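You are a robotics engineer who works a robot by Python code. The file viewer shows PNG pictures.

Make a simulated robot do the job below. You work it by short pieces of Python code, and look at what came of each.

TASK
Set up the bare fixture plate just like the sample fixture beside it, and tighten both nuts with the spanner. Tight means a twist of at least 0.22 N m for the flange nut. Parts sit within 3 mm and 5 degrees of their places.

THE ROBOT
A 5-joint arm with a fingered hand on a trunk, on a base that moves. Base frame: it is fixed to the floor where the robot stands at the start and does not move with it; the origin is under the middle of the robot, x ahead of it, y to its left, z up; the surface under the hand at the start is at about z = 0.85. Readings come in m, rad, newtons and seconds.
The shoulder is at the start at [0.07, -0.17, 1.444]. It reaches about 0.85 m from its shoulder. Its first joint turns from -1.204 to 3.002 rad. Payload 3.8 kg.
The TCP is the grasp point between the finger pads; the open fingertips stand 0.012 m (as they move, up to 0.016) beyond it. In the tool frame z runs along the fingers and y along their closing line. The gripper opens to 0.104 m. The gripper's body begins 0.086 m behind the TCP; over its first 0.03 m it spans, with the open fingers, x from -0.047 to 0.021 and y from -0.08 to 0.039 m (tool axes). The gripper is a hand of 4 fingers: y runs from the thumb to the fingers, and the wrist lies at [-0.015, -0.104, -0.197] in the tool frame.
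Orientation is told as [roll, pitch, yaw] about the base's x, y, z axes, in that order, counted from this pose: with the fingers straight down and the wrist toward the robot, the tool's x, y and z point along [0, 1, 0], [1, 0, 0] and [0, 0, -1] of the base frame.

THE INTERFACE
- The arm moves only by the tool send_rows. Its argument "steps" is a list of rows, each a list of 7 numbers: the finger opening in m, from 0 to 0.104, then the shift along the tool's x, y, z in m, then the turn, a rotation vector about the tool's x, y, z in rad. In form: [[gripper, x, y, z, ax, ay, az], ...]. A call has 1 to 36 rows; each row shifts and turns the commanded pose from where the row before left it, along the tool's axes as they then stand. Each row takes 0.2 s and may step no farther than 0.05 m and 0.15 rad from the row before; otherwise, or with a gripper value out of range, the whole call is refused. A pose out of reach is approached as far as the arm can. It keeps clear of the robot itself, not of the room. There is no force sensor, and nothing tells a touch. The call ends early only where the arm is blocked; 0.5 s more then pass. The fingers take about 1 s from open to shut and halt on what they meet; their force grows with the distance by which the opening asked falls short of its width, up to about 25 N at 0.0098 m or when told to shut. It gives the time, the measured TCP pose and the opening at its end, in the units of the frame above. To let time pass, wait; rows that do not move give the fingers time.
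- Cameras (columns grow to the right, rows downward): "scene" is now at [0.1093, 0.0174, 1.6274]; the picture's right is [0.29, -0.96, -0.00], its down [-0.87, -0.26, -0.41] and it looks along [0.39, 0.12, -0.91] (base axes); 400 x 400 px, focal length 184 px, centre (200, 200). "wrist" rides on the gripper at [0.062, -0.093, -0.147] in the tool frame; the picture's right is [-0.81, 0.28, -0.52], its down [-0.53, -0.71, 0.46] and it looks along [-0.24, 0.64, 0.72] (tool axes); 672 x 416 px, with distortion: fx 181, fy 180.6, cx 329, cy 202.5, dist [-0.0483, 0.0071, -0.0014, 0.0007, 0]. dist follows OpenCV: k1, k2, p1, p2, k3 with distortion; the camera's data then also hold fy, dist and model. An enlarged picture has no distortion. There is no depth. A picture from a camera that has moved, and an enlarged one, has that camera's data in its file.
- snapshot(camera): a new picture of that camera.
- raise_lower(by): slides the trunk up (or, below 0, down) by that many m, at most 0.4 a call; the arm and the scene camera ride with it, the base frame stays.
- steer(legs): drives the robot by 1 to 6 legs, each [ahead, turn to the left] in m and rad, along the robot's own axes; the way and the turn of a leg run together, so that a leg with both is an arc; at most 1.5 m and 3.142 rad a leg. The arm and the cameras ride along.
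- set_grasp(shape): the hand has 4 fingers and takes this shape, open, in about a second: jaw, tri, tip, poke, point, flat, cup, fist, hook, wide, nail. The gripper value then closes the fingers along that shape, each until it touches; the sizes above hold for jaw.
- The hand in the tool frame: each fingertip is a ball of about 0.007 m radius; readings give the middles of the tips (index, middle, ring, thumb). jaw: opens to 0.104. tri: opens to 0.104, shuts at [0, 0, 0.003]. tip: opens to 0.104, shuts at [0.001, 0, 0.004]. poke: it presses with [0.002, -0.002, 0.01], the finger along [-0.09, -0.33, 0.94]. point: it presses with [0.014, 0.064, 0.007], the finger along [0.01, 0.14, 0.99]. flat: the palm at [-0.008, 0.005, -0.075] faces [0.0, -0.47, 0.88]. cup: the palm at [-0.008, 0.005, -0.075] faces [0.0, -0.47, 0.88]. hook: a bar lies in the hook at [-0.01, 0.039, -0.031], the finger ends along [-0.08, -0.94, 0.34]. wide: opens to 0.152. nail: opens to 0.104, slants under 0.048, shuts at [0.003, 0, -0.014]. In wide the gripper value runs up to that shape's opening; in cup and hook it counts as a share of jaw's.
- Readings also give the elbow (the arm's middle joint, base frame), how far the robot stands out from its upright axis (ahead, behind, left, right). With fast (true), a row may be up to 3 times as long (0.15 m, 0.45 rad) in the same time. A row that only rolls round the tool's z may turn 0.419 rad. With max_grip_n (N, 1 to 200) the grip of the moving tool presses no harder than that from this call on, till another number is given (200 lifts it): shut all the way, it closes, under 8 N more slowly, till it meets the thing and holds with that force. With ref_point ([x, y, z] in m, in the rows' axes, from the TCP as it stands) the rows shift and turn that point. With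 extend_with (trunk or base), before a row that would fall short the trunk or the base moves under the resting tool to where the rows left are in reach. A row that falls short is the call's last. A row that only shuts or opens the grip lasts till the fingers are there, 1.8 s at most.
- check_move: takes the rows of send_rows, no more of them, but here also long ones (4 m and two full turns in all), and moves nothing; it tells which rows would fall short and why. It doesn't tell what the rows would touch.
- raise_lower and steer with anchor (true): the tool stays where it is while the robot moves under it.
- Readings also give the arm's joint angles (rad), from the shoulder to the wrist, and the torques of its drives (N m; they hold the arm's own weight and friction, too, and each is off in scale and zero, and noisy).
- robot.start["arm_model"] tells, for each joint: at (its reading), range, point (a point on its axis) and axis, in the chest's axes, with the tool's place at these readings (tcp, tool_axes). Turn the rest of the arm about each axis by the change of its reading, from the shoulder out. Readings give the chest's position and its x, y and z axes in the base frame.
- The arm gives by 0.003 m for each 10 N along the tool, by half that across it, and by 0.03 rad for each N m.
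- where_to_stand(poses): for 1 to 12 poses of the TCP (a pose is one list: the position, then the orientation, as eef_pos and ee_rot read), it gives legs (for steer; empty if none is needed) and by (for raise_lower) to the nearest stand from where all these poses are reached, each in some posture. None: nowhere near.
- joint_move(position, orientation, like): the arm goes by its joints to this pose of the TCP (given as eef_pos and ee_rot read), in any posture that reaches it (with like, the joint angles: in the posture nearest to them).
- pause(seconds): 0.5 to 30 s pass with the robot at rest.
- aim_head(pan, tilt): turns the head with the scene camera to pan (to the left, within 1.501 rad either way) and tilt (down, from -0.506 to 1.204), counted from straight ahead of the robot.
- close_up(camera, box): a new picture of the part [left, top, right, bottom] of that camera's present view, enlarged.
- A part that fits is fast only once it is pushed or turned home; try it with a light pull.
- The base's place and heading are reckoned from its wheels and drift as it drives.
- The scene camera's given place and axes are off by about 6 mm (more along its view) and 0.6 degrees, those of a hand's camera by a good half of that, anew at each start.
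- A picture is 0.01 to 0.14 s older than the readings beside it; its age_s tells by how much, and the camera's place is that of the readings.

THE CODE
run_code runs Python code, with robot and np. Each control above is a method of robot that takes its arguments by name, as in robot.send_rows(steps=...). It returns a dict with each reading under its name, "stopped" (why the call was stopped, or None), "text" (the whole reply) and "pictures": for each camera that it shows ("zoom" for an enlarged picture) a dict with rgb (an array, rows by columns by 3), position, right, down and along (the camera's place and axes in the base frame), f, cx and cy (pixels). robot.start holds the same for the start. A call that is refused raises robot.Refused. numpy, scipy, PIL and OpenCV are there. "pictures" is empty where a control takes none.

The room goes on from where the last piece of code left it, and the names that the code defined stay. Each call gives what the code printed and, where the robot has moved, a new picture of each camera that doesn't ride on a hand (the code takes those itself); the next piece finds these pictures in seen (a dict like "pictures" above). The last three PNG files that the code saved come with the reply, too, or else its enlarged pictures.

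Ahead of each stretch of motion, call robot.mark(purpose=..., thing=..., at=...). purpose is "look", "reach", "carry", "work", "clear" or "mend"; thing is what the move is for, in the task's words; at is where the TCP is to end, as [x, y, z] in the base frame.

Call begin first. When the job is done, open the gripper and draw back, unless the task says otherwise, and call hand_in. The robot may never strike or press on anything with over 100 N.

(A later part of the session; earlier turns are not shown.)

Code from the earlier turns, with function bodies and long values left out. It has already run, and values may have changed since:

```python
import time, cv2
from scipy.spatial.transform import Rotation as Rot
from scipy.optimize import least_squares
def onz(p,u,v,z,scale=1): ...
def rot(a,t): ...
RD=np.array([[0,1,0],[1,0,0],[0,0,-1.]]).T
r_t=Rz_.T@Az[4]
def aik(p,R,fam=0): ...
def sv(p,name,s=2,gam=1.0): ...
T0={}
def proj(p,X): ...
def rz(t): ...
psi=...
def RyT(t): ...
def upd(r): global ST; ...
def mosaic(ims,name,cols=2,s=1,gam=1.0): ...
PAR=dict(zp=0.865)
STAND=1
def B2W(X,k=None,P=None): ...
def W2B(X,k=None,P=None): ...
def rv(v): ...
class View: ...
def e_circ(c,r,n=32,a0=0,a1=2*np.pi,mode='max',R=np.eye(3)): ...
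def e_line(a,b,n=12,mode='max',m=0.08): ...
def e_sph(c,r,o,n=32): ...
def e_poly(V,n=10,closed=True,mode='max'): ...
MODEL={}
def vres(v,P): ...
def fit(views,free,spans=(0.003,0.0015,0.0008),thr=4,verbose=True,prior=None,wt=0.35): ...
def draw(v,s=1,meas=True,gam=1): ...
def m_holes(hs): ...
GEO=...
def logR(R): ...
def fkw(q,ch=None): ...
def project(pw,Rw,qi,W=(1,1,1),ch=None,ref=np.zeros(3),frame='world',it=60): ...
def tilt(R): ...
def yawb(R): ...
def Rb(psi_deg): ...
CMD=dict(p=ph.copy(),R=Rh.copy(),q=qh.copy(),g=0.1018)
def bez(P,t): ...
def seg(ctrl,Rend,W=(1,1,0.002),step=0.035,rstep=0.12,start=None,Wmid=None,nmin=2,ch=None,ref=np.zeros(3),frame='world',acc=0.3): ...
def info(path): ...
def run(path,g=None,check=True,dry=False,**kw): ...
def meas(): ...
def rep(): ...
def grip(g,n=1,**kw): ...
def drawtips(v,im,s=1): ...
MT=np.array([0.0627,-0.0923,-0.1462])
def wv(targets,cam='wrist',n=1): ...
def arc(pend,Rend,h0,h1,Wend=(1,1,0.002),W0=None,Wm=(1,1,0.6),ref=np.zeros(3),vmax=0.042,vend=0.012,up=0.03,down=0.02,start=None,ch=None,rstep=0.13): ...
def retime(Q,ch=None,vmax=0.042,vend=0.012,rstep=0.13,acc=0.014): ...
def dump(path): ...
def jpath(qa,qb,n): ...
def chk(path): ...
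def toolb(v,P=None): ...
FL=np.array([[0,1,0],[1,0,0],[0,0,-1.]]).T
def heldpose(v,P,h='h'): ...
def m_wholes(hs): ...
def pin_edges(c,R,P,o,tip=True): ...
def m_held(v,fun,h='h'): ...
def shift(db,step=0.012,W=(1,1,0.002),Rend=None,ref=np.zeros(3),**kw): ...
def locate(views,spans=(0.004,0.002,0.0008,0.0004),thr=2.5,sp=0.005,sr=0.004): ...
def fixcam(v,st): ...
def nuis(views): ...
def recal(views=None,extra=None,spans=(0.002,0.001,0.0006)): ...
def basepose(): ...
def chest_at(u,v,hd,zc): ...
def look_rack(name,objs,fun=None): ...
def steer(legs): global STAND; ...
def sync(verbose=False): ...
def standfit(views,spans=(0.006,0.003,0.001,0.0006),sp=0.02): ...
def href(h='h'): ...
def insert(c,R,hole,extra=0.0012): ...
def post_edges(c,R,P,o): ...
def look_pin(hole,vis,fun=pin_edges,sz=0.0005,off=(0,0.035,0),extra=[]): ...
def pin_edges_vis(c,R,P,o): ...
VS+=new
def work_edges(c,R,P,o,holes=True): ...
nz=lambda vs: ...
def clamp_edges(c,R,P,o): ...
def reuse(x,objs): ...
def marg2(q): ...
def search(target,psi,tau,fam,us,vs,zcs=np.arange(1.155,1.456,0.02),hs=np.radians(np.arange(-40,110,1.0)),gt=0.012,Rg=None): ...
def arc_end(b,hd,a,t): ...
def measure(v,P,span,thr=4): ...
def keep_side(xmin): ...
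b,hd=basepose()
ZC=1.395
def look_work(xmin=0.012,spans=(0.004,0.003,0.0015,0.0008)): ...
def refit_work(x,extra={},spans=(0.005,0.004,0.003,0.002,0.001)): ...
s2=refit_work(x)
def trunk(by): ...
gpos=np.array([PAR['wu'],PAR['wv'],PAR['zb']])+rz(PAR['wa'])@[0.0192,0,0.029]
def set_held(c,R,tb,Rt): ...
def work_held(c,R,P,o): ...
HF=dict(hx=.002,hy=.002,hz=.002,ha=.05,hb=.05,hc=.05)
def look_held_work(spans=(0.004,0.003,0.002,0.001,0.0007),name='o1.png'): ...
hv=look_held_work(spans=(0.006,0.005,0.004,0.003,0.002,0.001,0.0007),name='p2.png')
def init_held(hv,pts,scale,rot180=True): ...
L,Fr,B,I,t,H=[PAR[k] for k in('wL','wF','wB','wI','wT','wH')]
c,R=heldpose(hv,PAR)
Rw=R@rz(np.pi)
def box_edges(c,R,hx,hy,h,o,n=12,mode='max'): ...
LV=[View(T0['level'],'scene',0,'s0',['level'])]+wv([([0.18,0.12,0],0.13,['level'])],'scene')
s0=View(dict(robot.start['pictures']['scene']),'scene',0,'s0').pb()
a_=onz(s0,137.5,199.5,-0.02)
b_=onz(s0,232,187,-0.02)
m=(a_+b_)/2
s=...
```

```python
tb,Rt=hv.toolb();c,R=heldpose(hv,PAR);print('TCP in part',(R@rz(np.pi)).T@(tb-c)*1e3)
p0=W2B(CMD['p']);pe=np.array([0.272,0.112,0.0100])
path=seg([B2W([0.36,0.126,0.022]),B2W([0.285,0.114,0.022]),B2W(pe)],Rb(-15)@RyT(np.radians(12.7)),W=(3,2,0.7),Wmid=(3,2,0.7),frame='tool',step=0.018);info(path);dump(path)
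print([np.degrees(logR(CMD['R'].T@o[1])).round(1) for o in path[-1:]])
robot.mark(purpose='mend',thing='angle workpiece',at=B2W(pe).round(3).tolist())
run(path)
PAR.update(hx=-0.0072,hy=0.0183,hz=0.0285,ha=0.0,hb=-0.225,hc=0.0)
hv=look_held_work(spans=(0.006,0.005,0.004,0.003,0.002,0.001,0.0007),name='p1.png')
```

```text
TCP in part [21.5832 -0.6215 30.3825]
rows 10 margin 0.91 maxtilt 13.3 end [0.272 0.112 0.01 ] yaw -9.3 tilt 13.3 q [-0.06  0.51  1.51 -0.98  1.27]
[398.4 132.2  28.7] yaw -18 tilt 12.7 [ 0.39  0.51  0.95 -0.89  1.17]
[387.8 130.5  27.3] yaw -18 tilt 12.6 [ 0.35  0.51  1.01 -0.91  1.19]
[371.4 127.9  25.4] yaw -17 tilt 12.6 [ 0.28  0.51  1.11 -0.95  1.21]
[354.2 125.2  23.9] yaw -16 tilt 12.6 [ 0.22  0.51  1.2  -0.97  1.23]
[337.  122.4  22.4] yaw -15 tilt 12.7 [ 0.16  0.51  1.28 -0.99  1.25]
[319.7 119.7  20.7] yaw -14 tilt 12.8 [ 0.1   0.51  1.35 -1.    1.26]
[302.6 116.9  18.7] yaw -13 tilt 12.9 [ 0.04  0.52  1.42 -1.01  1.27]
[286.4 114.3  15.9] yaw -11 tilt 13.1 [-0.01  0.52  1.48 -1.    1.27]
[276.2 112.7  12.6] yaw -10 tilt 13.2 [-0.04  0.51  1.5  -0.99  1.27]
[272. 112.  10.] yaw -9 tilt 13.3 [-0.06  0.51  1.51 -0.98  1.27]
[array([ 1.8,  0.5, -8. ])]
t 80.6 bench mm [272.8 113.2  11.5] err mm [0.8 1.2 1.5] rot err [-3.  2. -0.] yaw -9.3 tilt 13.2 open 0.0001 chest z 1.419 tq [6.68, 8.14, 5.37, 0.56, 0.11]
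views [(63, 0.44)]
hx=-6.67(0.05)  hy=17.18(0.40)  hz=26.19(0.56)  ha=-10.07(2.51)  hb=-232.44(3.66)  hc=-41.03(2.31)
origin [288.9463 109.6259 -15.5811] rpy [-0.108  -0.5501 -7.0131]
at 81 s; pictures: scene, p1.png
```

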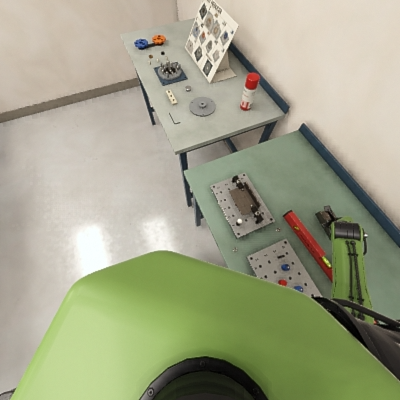

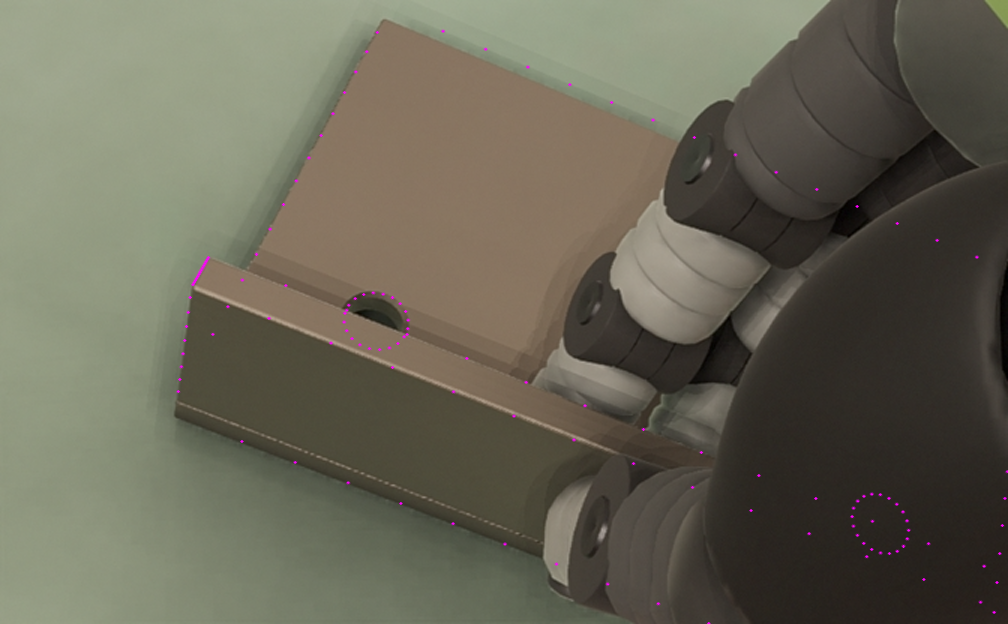

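```python
run(shift([0,0,-0.003],W=(3,2,0.7),frame='tool',nmin=1)[-1:])
grip(0.04)
PAR.update(wu=0.2895,wv=0.1096,wa=np.radians(173))
cen=np.array([PAR['wu'],PAR['wv'],PAR['zb']])
x=wv([(cen+rz(PAR['wa'])@[-0.01,-0.028,0.015],0.06,['work'])])[0];x.keep=keep_side(0.014)
s2=refit_work(x);mosaic([draw(s2,1.5),draw(x,1.5,gam=0.8)],'p2.png',2)
BETA=np.radians(33);RG_=rot([1,0,0],BETA);ZC=1.335
psi=np.degrees(PAR['wa']);gpos=np.array([PAR['wu'],PAR['wv'],PAR['zb']])+rz(PAR['wa'])@[0.0198+0.002,0,0.0235]
b,hd=basepose()
s=search(gpos,np.radians(psi),0,0,[b[0]],[b[1]],zcs=np.array([ZC]),hs=np.radians(np.arange(10,40,0.05)),gt=0.0006,Rg=RG_);print(gpos,psi,s)
```

```text
t 81.1 bench mm [272.7 114.    9.8] err mm [0.7 2.  2.8] rot err [ 4.  0. -1.] yaw -9.1 tilt 13.6 open 0.0001 chest z 1.4193 tq [2.88, 6.41, 3.01, 0.04, 0.01]
t 83.1 bench mm [272.1 112.5   7.2] err mm [0.1 0.5 0.2] rot err [-1.  4. -0.] yaw -9.1 tilt 13.4 open 0.0406 chest z 1.4191 tq [5.78, 8.38, 4.38, 0.38, 0.09]
tips [[8.7, 27.7, 3.6], [-9.6, 26.6, 4.0], [-25.0, -6.9, -55.5], [-0.1, -28.1, 1.8]]
Traceback (most recent call last):
  File "code77", line 6, in <module>
    s2=refit_work(x);mosaic([draw(s2,1.5),draw(x,1.5,gam=0.8)],'p2.png',2)
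  File "code70", line 5, in refit_work
    n=nuis([x,s2]);fit([x,s2],dict(wu=.005,wv=.005,wa=.05,**n,**extra),spans,thr=3,prior={k:0 for k in n})
                   ~~~^^^^^^^^^^^^^^^^^^^^^^^^^^^^^^^^^^^^^^^^^^^^^^^^^^^^^^^^^^^^^^^^^^^^^^^^^^^^^^^^^^^^
  File "code18", line 97, in fit
    rs=[vres(v,PAR) for v in views]
        ~~~~^^^^^^^
  File "code18", line 70, in vres
    return (((pj(v,o,R,X)-m)*n).sum(1)/sg)[ok]
              ~~~~~~~~~~~^~
ValueError: operands could not be broadcast together with shapes (186,2) (168,2)
at 83 s; pictures: scene, 342_zoom.png, 344_zoom.png, 345_zoom.png
```

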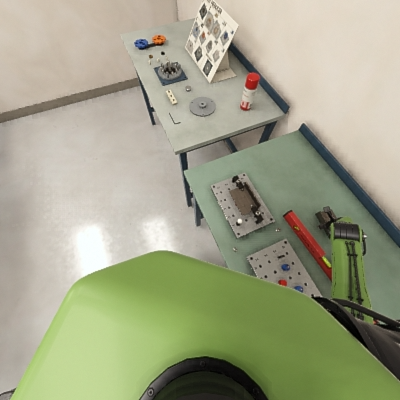

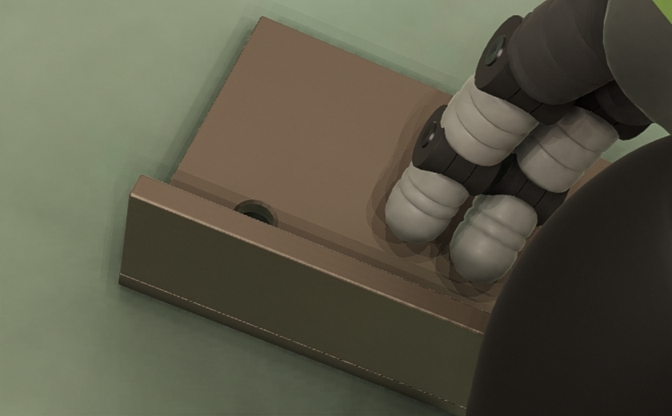

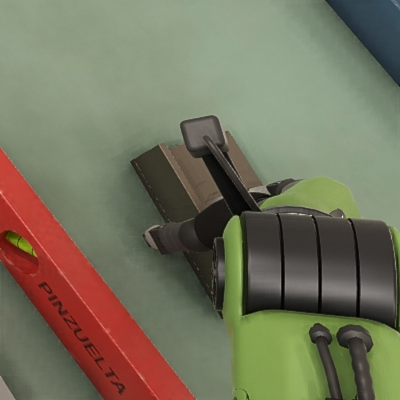

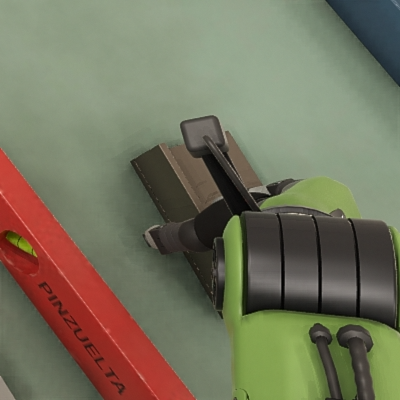

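```python
DEC=dict(mode=None,lst=None,i=0)
def frozen(a):
    if DEC['mode']=='rec': DEC['lst'].append(np.array(a));return a
    if DEC['mode']=='play': DEC['i']+=1;return DEC['lst'][DEC['i']-1]
    return a
def work_edges(c,R,P,o,holes=True):
    T=lambda *a:c+R@np.array(a);L,Fr,B,I,t,H=[P[k] for k in('wL','wF','wB','wI','wT','wH')];oc=frozen(R.T@(o-c));E=[]
    E+=e_poly([T(I,L,H),T(B,L,H),T(B,-L,H),T(I,-L,H)],14,mode='near')
    E+=e_poly([T(I,L,t),T(Fr,L,t),T(Fr,-L,t),T(I,-L,t)],14,closed=False,mode='near')
    for s in(1,-1):
        xx=I if oc[0]<0.018 or s*oc[1]>0.06 else B
        E.append(e_line(T(xx,s*L,t),T(xx,s*L,H),8,'near'))
        if s*oc[1]>0.06:E+=[e_line(T(Fr,s*L,0),T(B,s*L,0),10,'near'),e_line(T(B,s*L,0),T(B,s*L,H),8,'near')]
    if oc[0]>0.023:E.append(e_line(T(B,L,0),T(B,-L,0),14,'near'))
    if oc[0]<0.018:E.append(e_line(T(I,L,t),T(I,-L,t),14,'near'))
    if oc[0]<-0.056:E.append(e_line(T(Fr,L,0),T(Fr,-L,0),14,'near'))
    if holes:E+=[e_circ(T(0,s*P['whd'],t-0.0008),P['whr'],20,R=R) for s in(1,-1)]
    return E
def clamp_edges(c,R,P,o):
    T=lambda *a:c+R@np.array(a);N,Hh,Wd,Z,Uu,Lg=[P[k] for k in('cN','cH','cW','cT','cU','cL')];oc=frozen(R.T@(o-c))
    E=e_poly([T(N,Wd,Z),T(Hh,Wd,Z),T(Hh,-Wd,Z),T(N,-Wd,Z)],14,mode='near')+[e_circ(T(0,0,Z-0.0008),P['chr'],20,R=R,mode='near')]
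    for s in(1,-1):
        if s*oc[1]>0.011: E+=e_poly([T(N,s*Wd,Z),T(N,s*Wd,Uu),T(Lg,s*Wd,Uu),T(Lg,s*Wd,0),T(Hh,s*Wd,0),T(Hh,s*Wd,Z)],8,closed=False,mode='near')
    if oc[0]<-0.032: E+=e_poly([T(Hh,Wd,Z),T(Hh,Wd,0),T(Hh,-Wd,0),T(Hh,-Wd,Z)],8,closed=False,mode='near')
    if oc[0]>0.031: E+=e_poly([T(N,Wd,Z),T(N,Wd,Uu),T(N,-Wd,Uu),T(N,-Wd,Z)],8,closed=False,mode='near')
    return E
_measure2=measure
def measure(v,P,span,thr=4):
    v.dec=[];DEC.update(mode='rec',lst=v.dec)
    try: _measure2(v,P,span,thr)
    finally: DEC['mode']=None
_vres=vres
def vres(v,P):
    DEC.update(mode='play',lst=v.dec,i=0)
    try: return _vres(v,P)
    finally: DEC['mode']=None
PAR.update(wu=0.2895,wv=0.1096,wa=np.radians(173))
s2=refit_work(x);mosaic([draw(s2,1.5),draw(x,1.5,gam=0.8)],'p2.png',2)
BETA=np.radians(33);RG_=rot([1,0,0],BETA);ZC=1.335
psi=np.degrees(PAR['wa']);gpos=np.array([PAR['wu'],PAR['wv'],PAR['zb']])+rz(PAR['wa'])@[0.0198+0.002,0,0.0235]
b,hd=basepose()
s=search(gpos,np.radians(psi),0,0,[b[0]],[b[1]],zcs=np.array([ZC]),hs=np.radians(np.arange(10,40,0.05)),gt=0.0006,Rg=RG_);print(gpos,psi,s)
```

```text
views [(65, 0.73), (59, 0.48)]
wu=290.68(0.70)  wv=109.80(0.66)  wa=3017.80(2.16)
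flange mid - tool (bench) [-1.4539  0.2356  2.4669] in tool [ 0.5706 -1.485  -2.3926] rot [-0.1404  3.3836  2.0708] vis-cmd [ 0.4865  0.0104 -0.4696]
[0.2691 0.1125 0.0035] 172.90694999352397 [(0.27, -0.349, 0.022, 24, 1.335, [0.69, -0.05, 0.99, -1.73, -2.57])]
at 83 s; pictures: none, as the robot has not moved
```

```python
H2=float(np.mean([a[3] for a in s]))
def solve_heading(pb,Rw,zc,qi,h0,bxy=None):
    b_=basepose()[0] if bxy is None else bxy
    def g(h):
        ch=chest_at(b_[0],b_[1],h[0],zc);q,g_,ok=aik(ch[1].T@(B2W(pb)-ch[0]),ch[1].T@Rw,0);return [g_*100]
    h=least_squares(g,[h0]).x[0];ch=chest_at(b_[0],b_[1],h,zc);return h,project(B2W(pb),Rw,qi,(1,1,1),ch)
H2,qg=solve_heading(gpos,Rb(psi)@RG_,ZC,s[0][5],24);print(H2,qg)
def jbez(Qs,n=80): return [bez(Qs,t) for t in np.linspace(0,1,n)]
qa=CMD['q'];qb=project(CMD['p']+[0,0,0.09],CMD['R'],qa,(1,1,1));qb2=project(CMD['p']+[0,0,0.14],CMD['R'],qa,(1,1,1))
pgq,Rgq=fkw(qg);qc=project(pgq+[0,0,0.04],Rgq,qg,(1,1,1))
path=retime(jbez([qa,qb,qb2,qc,qg]),rstep=0.14);info(path)
HANDPTS=np.array([[0.009,0.03,0.004],[-0.009,0.03,0.004],[0,-0.03,0.003],[0.009,0.055,-0.03],[-0.03,0.05,-0.03],[0,-0.06,-0.03],[0.062,-0.093,-0.147],[-0.03,0,-0.05]])
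def low(path): print('lowest',[int(min(W2B(o[0]+HANDPTS@o[1].T)[:,2])*1e3-8) for o in path])
dump(path[::3]);low(path)
print(chk(path[:36]))
```

```text
23.829462982534867 [ 0.6877 -0.0489  0.9873 -1.7342 -2.5697]
rows 32 margin 0.25 maxtilt 44.8 end [0.1657 0.3759 0.0876] yaw -160.9 tilt 33.0 q [ 0.69 -0.05  0.99 -1.73 -2.57]
[272.1 111.1  17.6] yaw -9 tilt 13.2 [-0.06  0.52  1.53 -1.    1.27]
[271.1 114.8  71.6] yaw -3 tilt 4.8 [-0.02  0.55  1.7  -1.23  1.08]
[259.6 120.   75.9] yaw 15 tilt 11.9 [ 0.07  0.49  1.68 -1.38  0.61]
[248.6 130.7  74.2] yaw 35 tilt 25.6 [ 0.17  0.42  1.61 -1.47  0.15]
[239.6 148.5  74.4] yaw 57 tilt 35.8 [ 0.25  0.35  1.53 -1.54 -0.3 ]
[232.7 174.   76.7] yaw 82 tilt 42.2 [ 0.34  0.27  1.45 -1.6  -0.73]
[226.3 207.1  80.3] yaw 107 tilt 44.7 [ 0.42  0.2   1.37 -1.65 -1.14]
[218.  247.2  84.6] yaw 133 tilt 43.8 [ 0.49  0.13  1.28 -1.69 -1.54]
[205.3 292.7  89.1] yaw 158 tilt 40.5 [ 0.57  0.07  1.19 -1.73 -1.93]
[185.6 340.9  93.3] yaw -178 tilt 36.1 [ 0.64 -0.    1.09 -1.75 -2.3 ]
[168.2 372.3  91.9] yaw -163 tilt 33.3 [ 0.68 -0.04  1.01 -1.75 -2.54]
lowest [3, 22, 48, 59, 63, 62, 60, 57, 54, 52, 49, 47, 46, 45, 45, 45, 45, 46, 47, 48, 50, 52, 54, 56, 58, 60, 62, 64, 65, 65, 64, 59]
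(None, '')
at 83 s; pictures: scene
```

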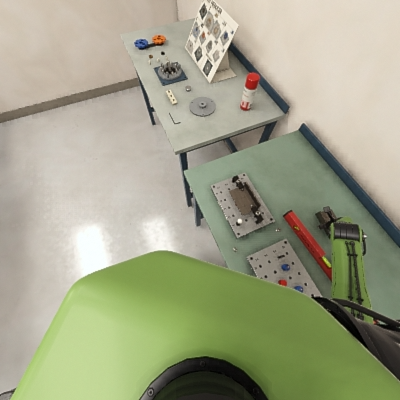

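```python
qb2=project(CMD['p']+[0,0,0.17],CMD['R'],qa,(1,1,1))
path=retime(jbez([qa,qb,qb2,qc,qg]),rstep=0.147);info(path);low(path)
robot.mark(purpose='reach',thing='angle workpiece',at=B2W(gpos).round(3).tolist())
run(path,[0.04]*8+[0.026]*(len(path)-8))
steer([[0.0,float(np.radians(H2-hd))]])
s_=wv([([0,0.34,0.015],0.13,['sholes']),([0,0.0,0],0.13,[m_holes(['A1','A2','A4','B1','B2','B4','C4','C1','C3']),'plate'])],'scene');standfit(s_)
cen=np.array([PAR['wu'],PAR['wv'],PAR['zb']])
x=wv([(cen+[0.01,-0.01,0.015],0.07,['work'])])[0];x.keep=keep_side(0.014)
s2=wv([(cen+[0.0,0,0.03],0.08,['work'])],'scene')[0]
mosaic([drawtips(s2,draw(s2,1.5),1.5),drawtips(x,draw(x,1.5,gam=0.8),1.5)],'p1.png',2)
```

```text
rows 31 margin 0.25 maxtilt 45.1 end [0.1657 0.3759 0.0876] yaw -160.9 tilt 33.0 q [ 0.69 -0.05  0.99 -1.73 -2.57]
lowest [3, 22, 50, 65, 72, 73, 71, 69, 66, 64, 61, 59, 58, 57, 56, 56, 56, 56, 57, 58, 59, 60, 61, 63, 64, 65, 66, 66, 66, 64, 59]
t 89.9 bench mm [169.  378.9  87. ] err mm [ 3.3  3.1 -0.6] rot err [ 2.  0. -1.] yaw -161.0 tilt 33.1 open 0.0254 chest z 1.4194 tq [14.25, -0.96, 4.7, -0.21, 0.05]
cmd vs model [-0.9 -1.1  0.1] q diff [-0.004  0.002  0.009 -0.004 -0.003] fit 0.65
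base (array([-0.3483,  0.0226,  0.5533]), np.float64(24.222063595273998))
t 91.7 bench mm [269.9 119.2  86.7] err mm [ 0.1  1.7 -0.8] rot err [-0. -1. -1.] yaw 173.2 tilt 33.2 open 0.0254 chest z 1.4194 tq [14.83, 0.07, 4.18, -0.15, 0.03]
stand change [-0.6  0.4  2.4] med [0.84, 0.64] {'s44': [0.0, -0.3, -0.6, -0.5, 0.7, -0.3]}
at 92 s; pictures: scene
```

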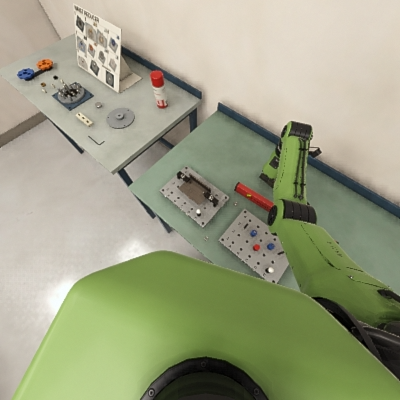

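View /workdir/runs/start0/p1.png

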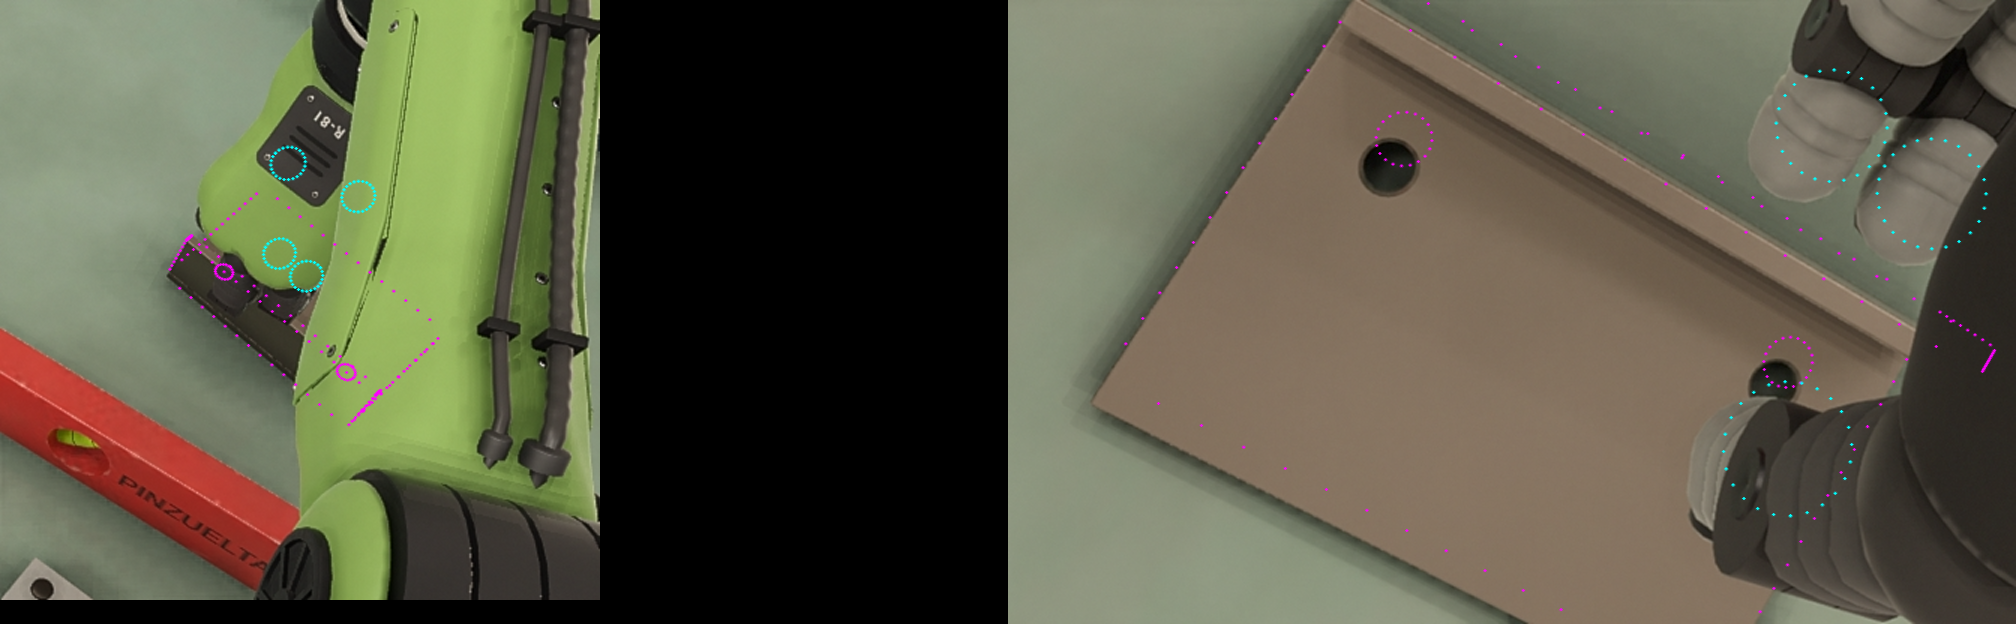

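```python
def fresh():
    upd(robot.pause(seconds=0.5));sync();rep()
fresh();print(basepose())
x=wv([(cen+[0.01,-0.01,0.015],0.07,['work'])])[0];x.keep=lambda v,X:((X-cen)@rz(PAR['wa']))[:,1]>-0.03
print('camera vs reading',(np.array(x.p['position'])-(meas()[0]+meas()[1]@MT))*1e3)
locate([x],spans=(0.005,0.004,0.003,0.0015,0.0008),sp=0.003,sr=0.003)
n=nuis([x]);fit([x],dict(wB=.001,wI=.001,wF=.001,wH=.0005,whr=.0005,**{k:3*s for k,s in n.items()}),(0.0015,0.0008),thr=3)
tb,Rt=x.toolb();gpos=cen+rz(PAR['wa'])@[(PAR['wB']+PAR['wI'])/2+0.002,0,0.0235];print('to go',(gpos-tb)*1e3,'rot',np.degrees(logR((rz(PAR['wa'])@RD@RG_).T@Rt)))
sv(drawtips(x,draw(x,1.8,gam=0.8),1.8),'p5.png',1)
```

```text
t 92.2 bench mm [270.7 118.   86.7] err mm [ 0.2  1.6 -0.8] rot err [-0. -1.  1.] yaw 173.1 tilt 33.2 open 0.0254 chest z 1.4194 tq [14.69, 0.0, 4.51, -0.13, 0.06]
(array([-0.3478,  0.0226,  0.5533]), np.float64(24.139486932578496))
camera vs reading [ 0.9783 -0.7478  0.9289]
med [0.47] tool by vision [266.82 118.02  87.36] -reading [-3.87  0.04  0.67] -cmd [-3.72  1.67 -0.12]
views [(88, 0.34)]
wB=22.61(0.17)  wI=17.76(0.17)  wF=-56.30(0.26)  wH=35.39(0.50)  whr=4.73(0.07)
to go [  2.172   -5.6106 -84.6766] rot [-0.0747  0.0811  0.0762]
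at 92 s; pictures: scene, p5.png
```

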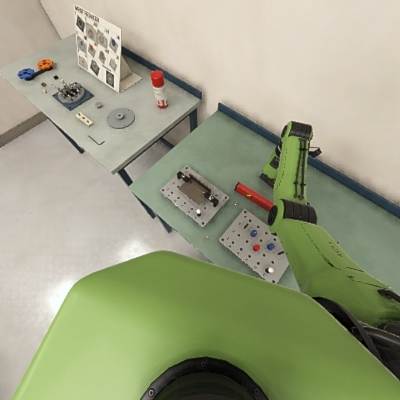

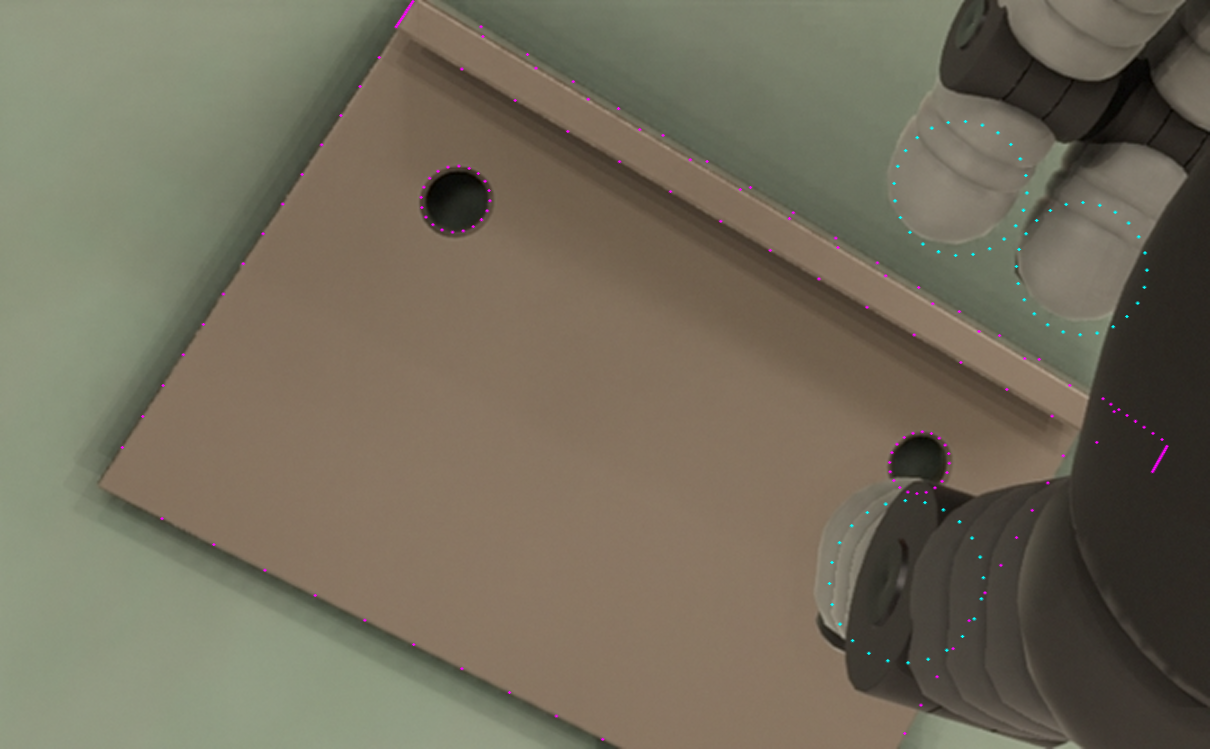

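```python
def drawtips(v,im,s=1):
    p_,R_=v.toolb() if v.cam=='wrist' else (W2B(meas()[0]),rz(-PAR[f'sa{STAND}'])@meas()[1]);q=v.pb()
    for t_ in ST['fingertips']:
        E=e_sph(p_+R_@np.array(t_),0.007,q['position'],24)[0]
        for u in proj(q,E):
            if np.abs(u).max()<3000: cv2.circle(im,(int((u[0]*s-.5)*16),int((u[1]*s-.5)*16)),16,(0,255,255),-1,cv2.LINE_AA,4)
    return im
im0=drawtips(x,draw(x,1.2,gam=0.8),1.2)
s2.keep=lambda v,X:((X-cen)@rz(PAR['wa']))[:,1]<-0.02
old={k:PAR[k] for k in PAR}
CAL=VS+s_+[s2,x]
t=time.time();recal(CAL,dict(GEO,wu=.003,wv=.003,wa=.01,su=.002,sv=.002),spans=(0.0015,0.0008));print(time.time()-t)
tb,Rt=x.toolb();cen=np.array([PAR['wu'],PAR['wv'],PAR['zb']]);gpos=cen+rz(PAR['wa'])@[(PAR['wB']+PAR['wI'])/2+0.002,0,0.0235];print('to go',(gpos-tb)*1e3,'vision-reading',(tb-W2B(ST['eef_pos']))*1e3)
mosaic([im0,drawtips(x,draw(x,1.2,gam=0.8),1.2)],'p6.png',2)
```

```text
views [(352, 0.56), (212, 0.49), (193, 0.53), (348, 0.73), (174, 0.6), (182, 0.7), (68, 1.23), (147, 0.49), (152, 0.52), (114, 0.54), (122, 0.7), (93, 0.81), (109, 0.69), (89, 1.33), (116, 0.55), (369, 0.44), (68, 0.5), (328, 0.42), (59, 0.42), (327, 0.37), (86, 0.81), (151, 0.65), (159, 0.67), (117, 0.5), (250, 0.49), (89, 0.62), (260, 0.51), (63, 0.46), (244, 0.49), (104, 0.59), (129, 0.52), (32, 0.57), (155, 0.44), (32, 0.54), (158, 0.5), (32, 0.61), (157, 0.46), (50, 0.33), (182, 0.39), (41, 0.41), (176, 0.47), (156, 0.58), (182, 0.69), (43, 0.76), (88, 0.44)]
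scene0=-1.10(0.82)  scene1=-4.47(1.12)  scene2=0.81(1.74)  scene3=1.17(0.99)  scene4=1.23(1.03)  scene5=1.54(1.40)  wrist0=2.60(0.92)  wrist1=-3.30(0.84)  wrist2=0.95(1.41)  wrist3=6.29(0.90)  wrist4=-4.96(0.79)  wrist5=1.24(1.11)  sx0=309.70(1.10)  sy0=141.87(0.74)  sa0=359.65(1.65)  sx1=310.72(0.59)  sy1=143.95(0.43)  sa1=362.59(1.48)  sx2=310.86(0.54)  sy2=143.81(0.46)  sa2=362.75(1.50)  sx5=310.18(0.97)  sy5=143.68(0.96)  sa5=365.17(1.88)  zp=867.52(1.78)  rh=5.48(0.02)  pl=129.86(0.05)  pw=89.96(0.04)  rackz=0.39(0.23)  pinr=10.80(0.01)  pinh=24.34(0.07)  ballr=9.44(0.01)  ballh=39.16(0.08)  pin1u=100.14(0.12)  pin1v=-261.82(0.12)  pin2u=100.08(0.18)  pin2v=-417.78(0.21)  redu=100.09(0.16)  redv=-365.82(0.18)  ballu=100.19(0.14)  ballv=-313.91(0.15)  racku=100.07(0.15)  rackv=-339.68(0.16)  racka=-0.03(0.57)  rackl=99.82(0.07)  rackw=19.94(0.02)  wu=292.77(1.21)  wv=109.11(1.18)  wa=3024.07(2.25)  su=0.20(0.20)  sv=339.77(0.14)
{'s0': [0.0, 0.1, 0.1, -0.2, -0.2, 0.2], 's1': [-0.1, -0.0, -0.0, 0.0, -0.2, 0.2], 's12': [-0.0, 0.1, 0.0, -0.2, 0.1, -0.2], 's44': [0.1, -0.0, -0.0, -0.1, 0.1, -0.1], 's46': [0.1, -0.2, -0.0, 0.6, 0.2, -0.2], 'w0': [-0.4, 0.2, 0.6, 0.4, 0.9, -0.3], 'w1': [1.0, 1.2, 0.3, -1.0, -0.0, 0.1], 'w10': [-0.3, -0.1, 0.7, -0.0, -0.7, -0.9], 'w11': [0.6, -0.8, -0.2, 0.2, -0.4, 0.1], 'w13': [0.3, -0.0, -0.5, -0.1, 0.3, 0.1], 'w14': [-0.7, -1.0, 0.4, 0.3, -0.2, 1.1], 'w15': [0.0, 0.5, 0.4, -0.3, -0.7, -0.2], 'w16': [0.5, 0.1, 0.1, 0.0, 0.5, 0.3], 'w19': [0.4, 0.6, 0.4, -1.0, -0.3, -0.4], 'w20': [-0.3, 0.0, -0.1, 0.1, -0.3, 0.1], 'w21': [0.3, -0.1, 0.3, 0.2, -0.6, -0.6], 'w23': [-0.4, 0.1, -0.3, 0.1, -0.5, 0.3], 'w24': [-0.2, -0.4, 0.3, 0.0, -0.9, 0.7], 'w3': [-0.3, 0.0, -0.1, -0.6, -0.1, 0.7], 'w47': [0.4, -0.4, -0.7, 1.0, 0.4, 0.3], 'w5': [0.1, -0.0, -0.1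, 0.7, 0.5, -1.2], 'w6': [-0.0, -0.4, -1.2, 0.5, 0.5, -0.3], 'w8': [-0.9, 0.1, -0.3, 0.3, 0.2, 0.3], 'w9': [-0.0, 0.2, 0.2, 0.0, 0.7, 0.1]}
6.857386827468872
to go [  1.1968  -5.0933 -82.9946] vision-reading [-0.3797 -0.5667  1.2187]
at 92 s; pictures: p6.png
```

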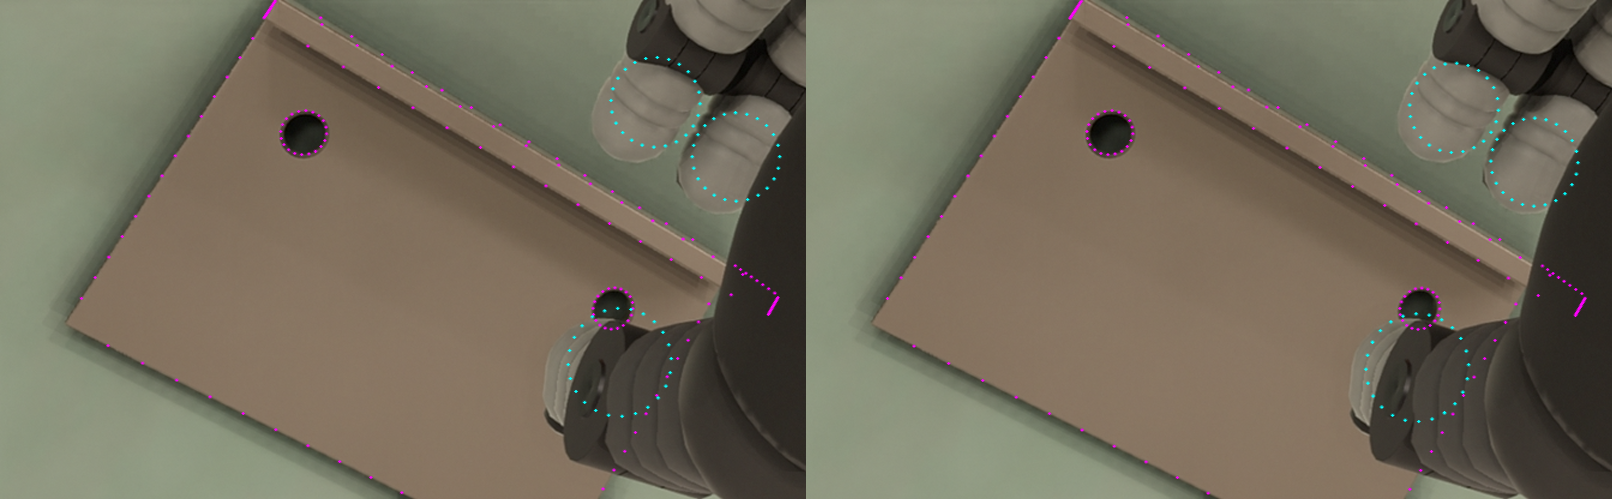

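```python
VS+=s_
d=gpos-tb;psi=np.degrees(PAR['wa'])
path=shift([d[0],d[1],-0.003],W=(1,1,1),Rend=Rb(psi)@RG_);info(path);print(np.degrees(logR((Rb(psi)@RG_).T@path[-1][1])))
run(path)
trunk(d[2]+0.003+0.001)
x=wv([(cen+[0.005,-0.015,0.015],0.06,['work'])])[0];x.keep=lambda v,X:((X-cen)@rz(PAR['wa']))[:,1]>0.015
locate([x],spans=(0.003,0.0015,0.0008),sp=0.002,sr=0.002)
tb,Rt=x.toolb();print('n',len(vres(x,PAR)),'to go',(gpos-tb)*1e3)
sv(drawtips(x,draw(x,1.6,gam=0.8),1.6),'p7.png',1)
```

```text
rows 2 margin 0.28 maxtilt 33.2 end [0.271  0.1106 0.0831] yaw 173.4 tilt 33.2 q [ 0.68 -0.04  0.98 -1.72 -2.58]
[ 0.1992  0.2391 -0.1717]
t 93.8 bench mm [271.1 110.7  82.4] err mm [ 0.2  0.1 -0.7] rot err [ 2. -1. -2.] yaw 173.2 tilt 33.3 open 0.0254 chest z 1.4194 tq [14.52, 0.12, 4.47, -0.1, 0.02]
t 95.3 bench mm [270.9 112.4   4.5] err mm [-0.2  1.5  0.3] rot err [ 2. -3. -1.] yaw 173.3 tilt 33.3 open 0.0252 chest z 1.3408 tq [14.74, -0.47, 4.41, -0.05, 0.03]
med [0.39] tool by vision [270.51 110.97   4.89] -reading [-0.4  -1.41  0.41] -cmd [-0.56  0.13  0.69]
n 62 to go [ 0.2283  0.7337 -1.3875]
at 95 s; pictures: scene, p7.png
```

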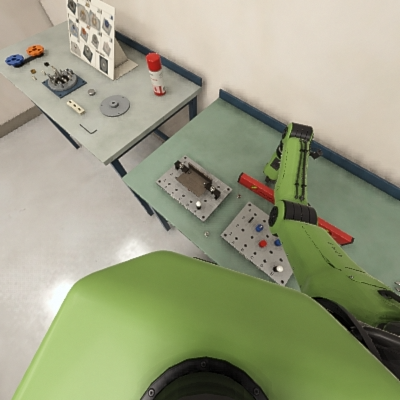

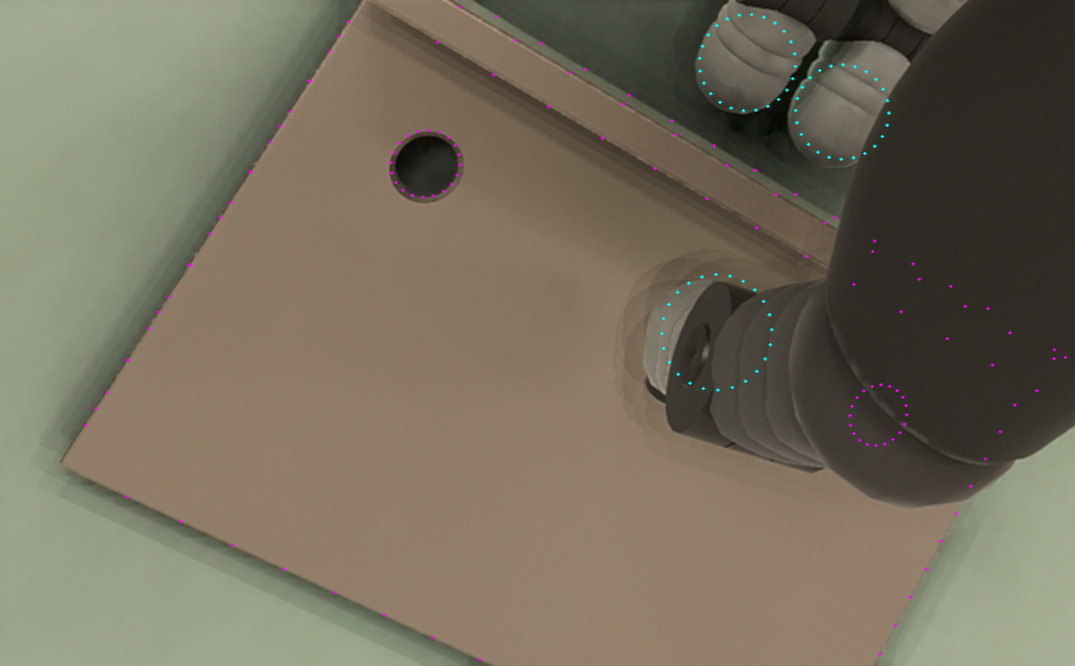

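```python
set_held(cen,rz(PAR['wa']),tb,Rt)
def keep_work(v,X):
    c,R=heldpose(v,PAR);Xl=(X-c)@R;return (Xl[:,1]>0.015)|(Xl[:,0]<-0.025)
def look_held_work(spans=(0.004,0.003,0.002,0.001,0.0007),name='o1.png',pose_from=None):
    p_,R_=meas();Rp=R_@rv([PAR['ha'],PAR['hb'],PAR['hc']])@FL;c=W2B(p_+R_@href()+Rp@[-0.012,0.012,0.01])
    hv=wv([(c,0.066,[])])[0];hv.objs=[m_held(hv,work_edges)];hv.keep=keep_work
    fit([hv],HF,spans,thr=3);c,R=heldpose(hv,PAR);print('origin',c*1e3,'rpy',Rot.from_matrix(R).as_euler('xyz',True),'TCP in part',R.T@(hv.toolb()[0]-c)*1e3)
    sv(drawtips(hv,draw(hv,1.5,gam=0.8),1.5),name,1);return hv
grip(0.0,max_grip_n=200)
hv=look_held_work(spans=(0.006,0.004,0.003,0.002,0.001,0.0007),name='q1.png')
robot.mark(purpose='carry',thing='angle workpiece',at=B2W([0.04,0,0.05]).round(3).tolist())
if len(vres(hv,PAR))>45 and np.median(np.abs(vres(hv,PAR)))<0.8:
    trunk(0.02);print(ST['fingertips'])
    hv=look_held_work(spans=(0.006,0.005,0.004,0.003,0.002,0.001,0.0007),name='q2.png')
```

```text
held [-0.859  -4.9875 33.0553] [-33.3118  -0.1907  -0.0177]
t 97.7 bench mm [269.8 111.9   5.9] err mm [-1.3  1.   1.7] rot err [ 0. -1. -2.] yaw 173.2 tilt 33.2 open 0.0042 chest z 1.3409 tq [14.26, 1.2, 4.82, -0.2, 0.05]
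tips [[7.4, 7.1, 3.4], [-9.3, 5.7, 1.9], [-25.1, -6.0, -64.0], [2.5, -7.8, 1.9]]
views [(50, 0.55)]
hx=2.92(0.08)  hy=-14.78(0.29)  hz=31.43(0.80)  ha=-419.26(7.21)  hb=38.60(13.83)  hc=103.37(3.63)
origin [298.7849 105.5113 -12.839 ] rpy [  0.1693   9.1774 166.9265] TCP in part [26.4443  0.3012 22.7016]
t 98.6 bench mm [269.8 111.4  23.8] err mm [-1.3  0.4 -0.5] rot err [-0.  5.  1.] yaw 173.4 tilt 32.9 open 0.0042 chest z 1.3603 tq [17.9, -0.31, 5.84, 0.03, 0.07]
[[0.0074, 0.0071, 0.0034], [-0.0092, 0.0075, 0.0027], [-0.0243, -0.0044, -0.0663], [0.0013, -0.007, 0.0009]]
views [(51, 0.69)]
hx=2.42(0.07)  hy=-14.98(0.13)  hz=29.94(0.48)  ha=-412.36(7.11)  hb=32.42(4.76)  hc=58.95(2.35)
origin [298.1354 105.5512   6.093 ] rpy [  0.7482   9.3496 169.6291] TCP in part [25.8125 -0.3553 21.4509]
at 99 s; pictures: scene, q1.png, q2.png
```

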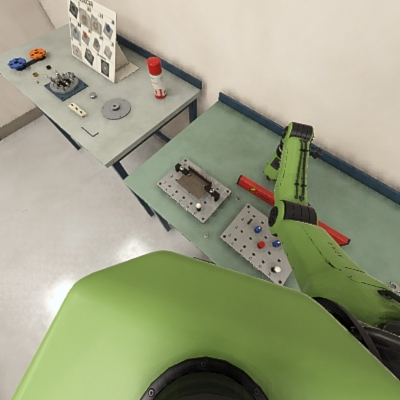

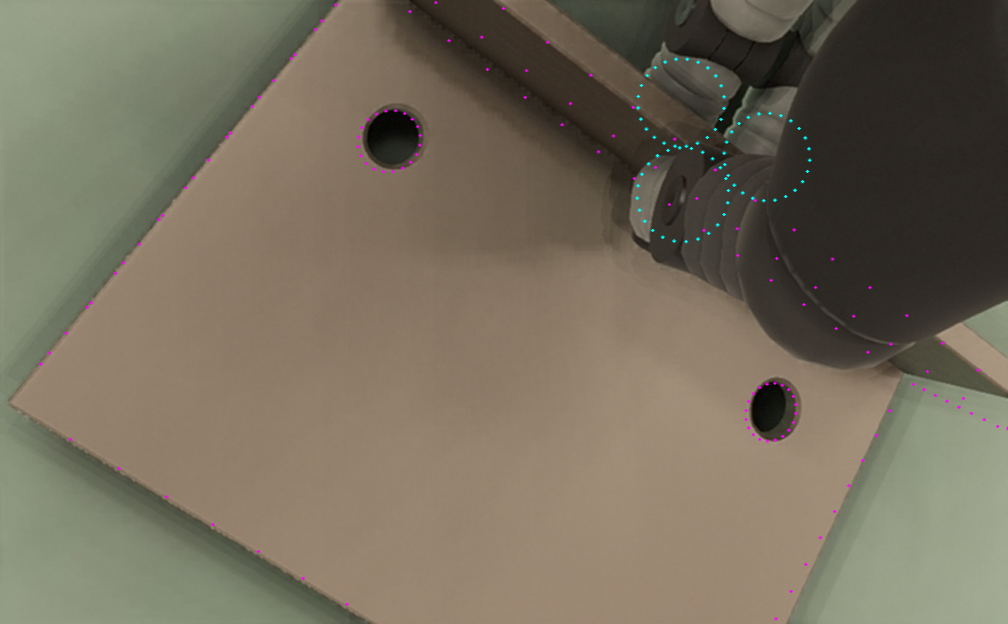

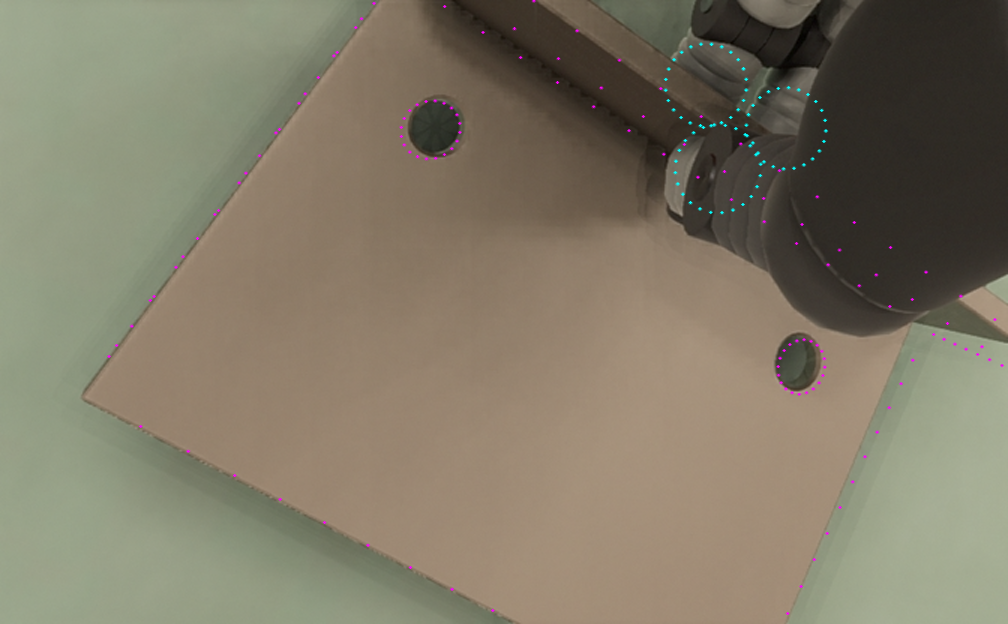

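```python
L,Fr,B,I,t,H=[PAR[k] for k in('wL','wF','wB','wI','wT','wH')]
init_held(hv,[((Fr,L,t),(83,398)),((0,0.04,t),(436,126)),((0,-0.04,t),(798,362)),((I,-L,t),(913,324))],1.5,rot180=False)
def keep_work(v,X):
    c,R=heldpose(v,PAR);Xl=(X-c)@R;return (Xl[:,1]>0.018)|(Xl[:,0]<0.008)|(Xl[:,1]<-0.055)
hv.keep=keep_work
fit([hv],HF,(0.002,0.0015,0.001,0.0007),thr=3);c,R=heldpose(hv,PAR);print('origin',c*1e3,'rpy',Rot.from_matrix(R).as_euler('xyz',True),'TCP in part',R.T@(hv.toolb()[0]-c)*1e3)
sv(drawtips(hv,draw(hv,1.5,gam=0.8),1.5),'q3.png',1)
```

```text
[ 0.0021 -0.0139  0.0327 -0.2644  0.0438  0.058 ] [-0.6 -0.3  0.6  1.  -0.1 -0.8  0.2  0.1 -0.1  0.3  0.8  1.2  0.1 -0. ]
views [(96, 1.08)]
hx=2.11(0.05)  hy=-13.67(0.06)  hz=32.02(0.22)  ha=-273.66(4.23)  hb=68.73(2.83)  hc=56.10(1.04)
origin [298.2065 105.8495   3.635 ] rpy [  2.5354  17.3534 169.488 ] TCP in part [21.8583  0.9449 27.1656]
at 99 s; pictures: q3.png
```

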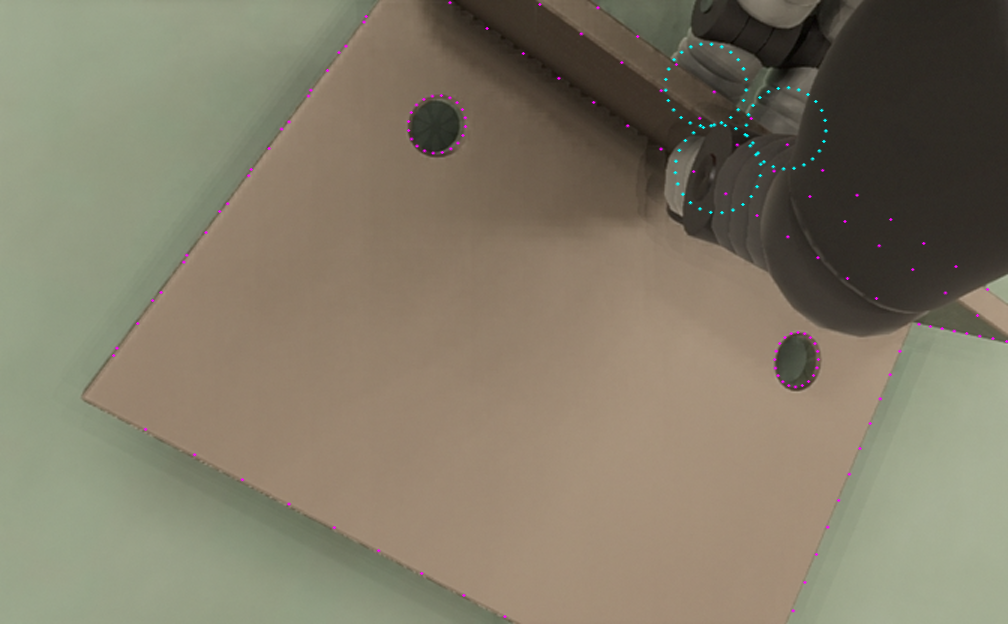

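```python
def hR(h='h'): return rv([PAR[h+'a'],PAR[h+'b'],PAR[h+'c']])@FL
def tool_for(cb,Rpb):
    """tool pose (world) that puts the held part's frame at cb,Rpb (bench)"""
    Rt=rz(PAR[f'sa{STAND}'])@Rpb@hR().T;return B2W(cb)-Rt@href(),Rt
b,hd=basepose();print(b,hd)
for z in (0.025,0.045):
  pt,Rt=tool_for([0.02,0,z],np.eye(3));print(W2B(pt),yawb(Rt),tilt(Rt))
  for zc in (1.36,1.40,1.44,1.48):
    h2,q=solve_heading(W2B(pt),Rt,zc,[-0.2,0,2,-1.4,0.3],24)
    ch=chest_at(b[0],b[1],hd,zc);q2=project(pt,Rt,q,(1,1,1),ch)
    print(zc,round(h2,1),q.round(2),'without turn',q2.round(2),np.degrees(rz(-PAR[f'sa{STAND}'])@logR(fkw(q2,ch)[1]@Rt.T)).round(1))
```

```text
[-0.3482  0.0228  0.4928] 24.15843012684123
[0.0419 0.0009 0.0522] 3.2355912712426123 16.16455905737606
1.36 33.9 [-0.28  0.27  2.34 -1.78  0.63] without turn [-0.17  0.1   2.27 -1.77  0.37] [4.8 2.2 1.4]
1.4 36.3 [-0.36  0.3   2.24 -1.62  0.7 ] without turn [-0.21  0.09  2.16 -1.62  0.37] [5.1 2.3 1.5]
1.44 39.5 [-0.42  0.33  2.13 -1.46  0.79] without turn [-0.24  0.08  2.03 -1.47  0.37] [5.4 2.5 1.7]
1.48 44.1 [-0.48  0.37  2.01 -1.31  0.9 ] without turn [-0.24  0.08  1.9  -1.33  0.36] [5.7 2.7 1.8]
[0.0419 0.0009 0.0722] 3.2355912712426123 16.16455905737606
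1.36 32.9 [-0.24  0.26  2.39 -1.86  0.6 ] without turn [-0.14  0.1   2.32 -1.85  0.37] [4.7 2.1 1.3]
1.4 35.0 [-0.32  0.29  2.29 -1.7   0.66] without turn [-0.19  0.09  2.21 -1.69  0.37] [5.  2.3 1.5]
1.44 37.8 [-0.39  0.32  2.19 -1.54  0.74] without turn [-0.23  0.09  2.1  -1.54  0.37] [5.3 2.4 1.6]
1.48 41.6 [-0.45  0.35  2.07 -1.39  0.84] without turn [-0.24  0.08  1.97 -1.4   0.37] [5.6 2.6 1.7]
at 99 s; pictures: none, as the robot has not moved
```

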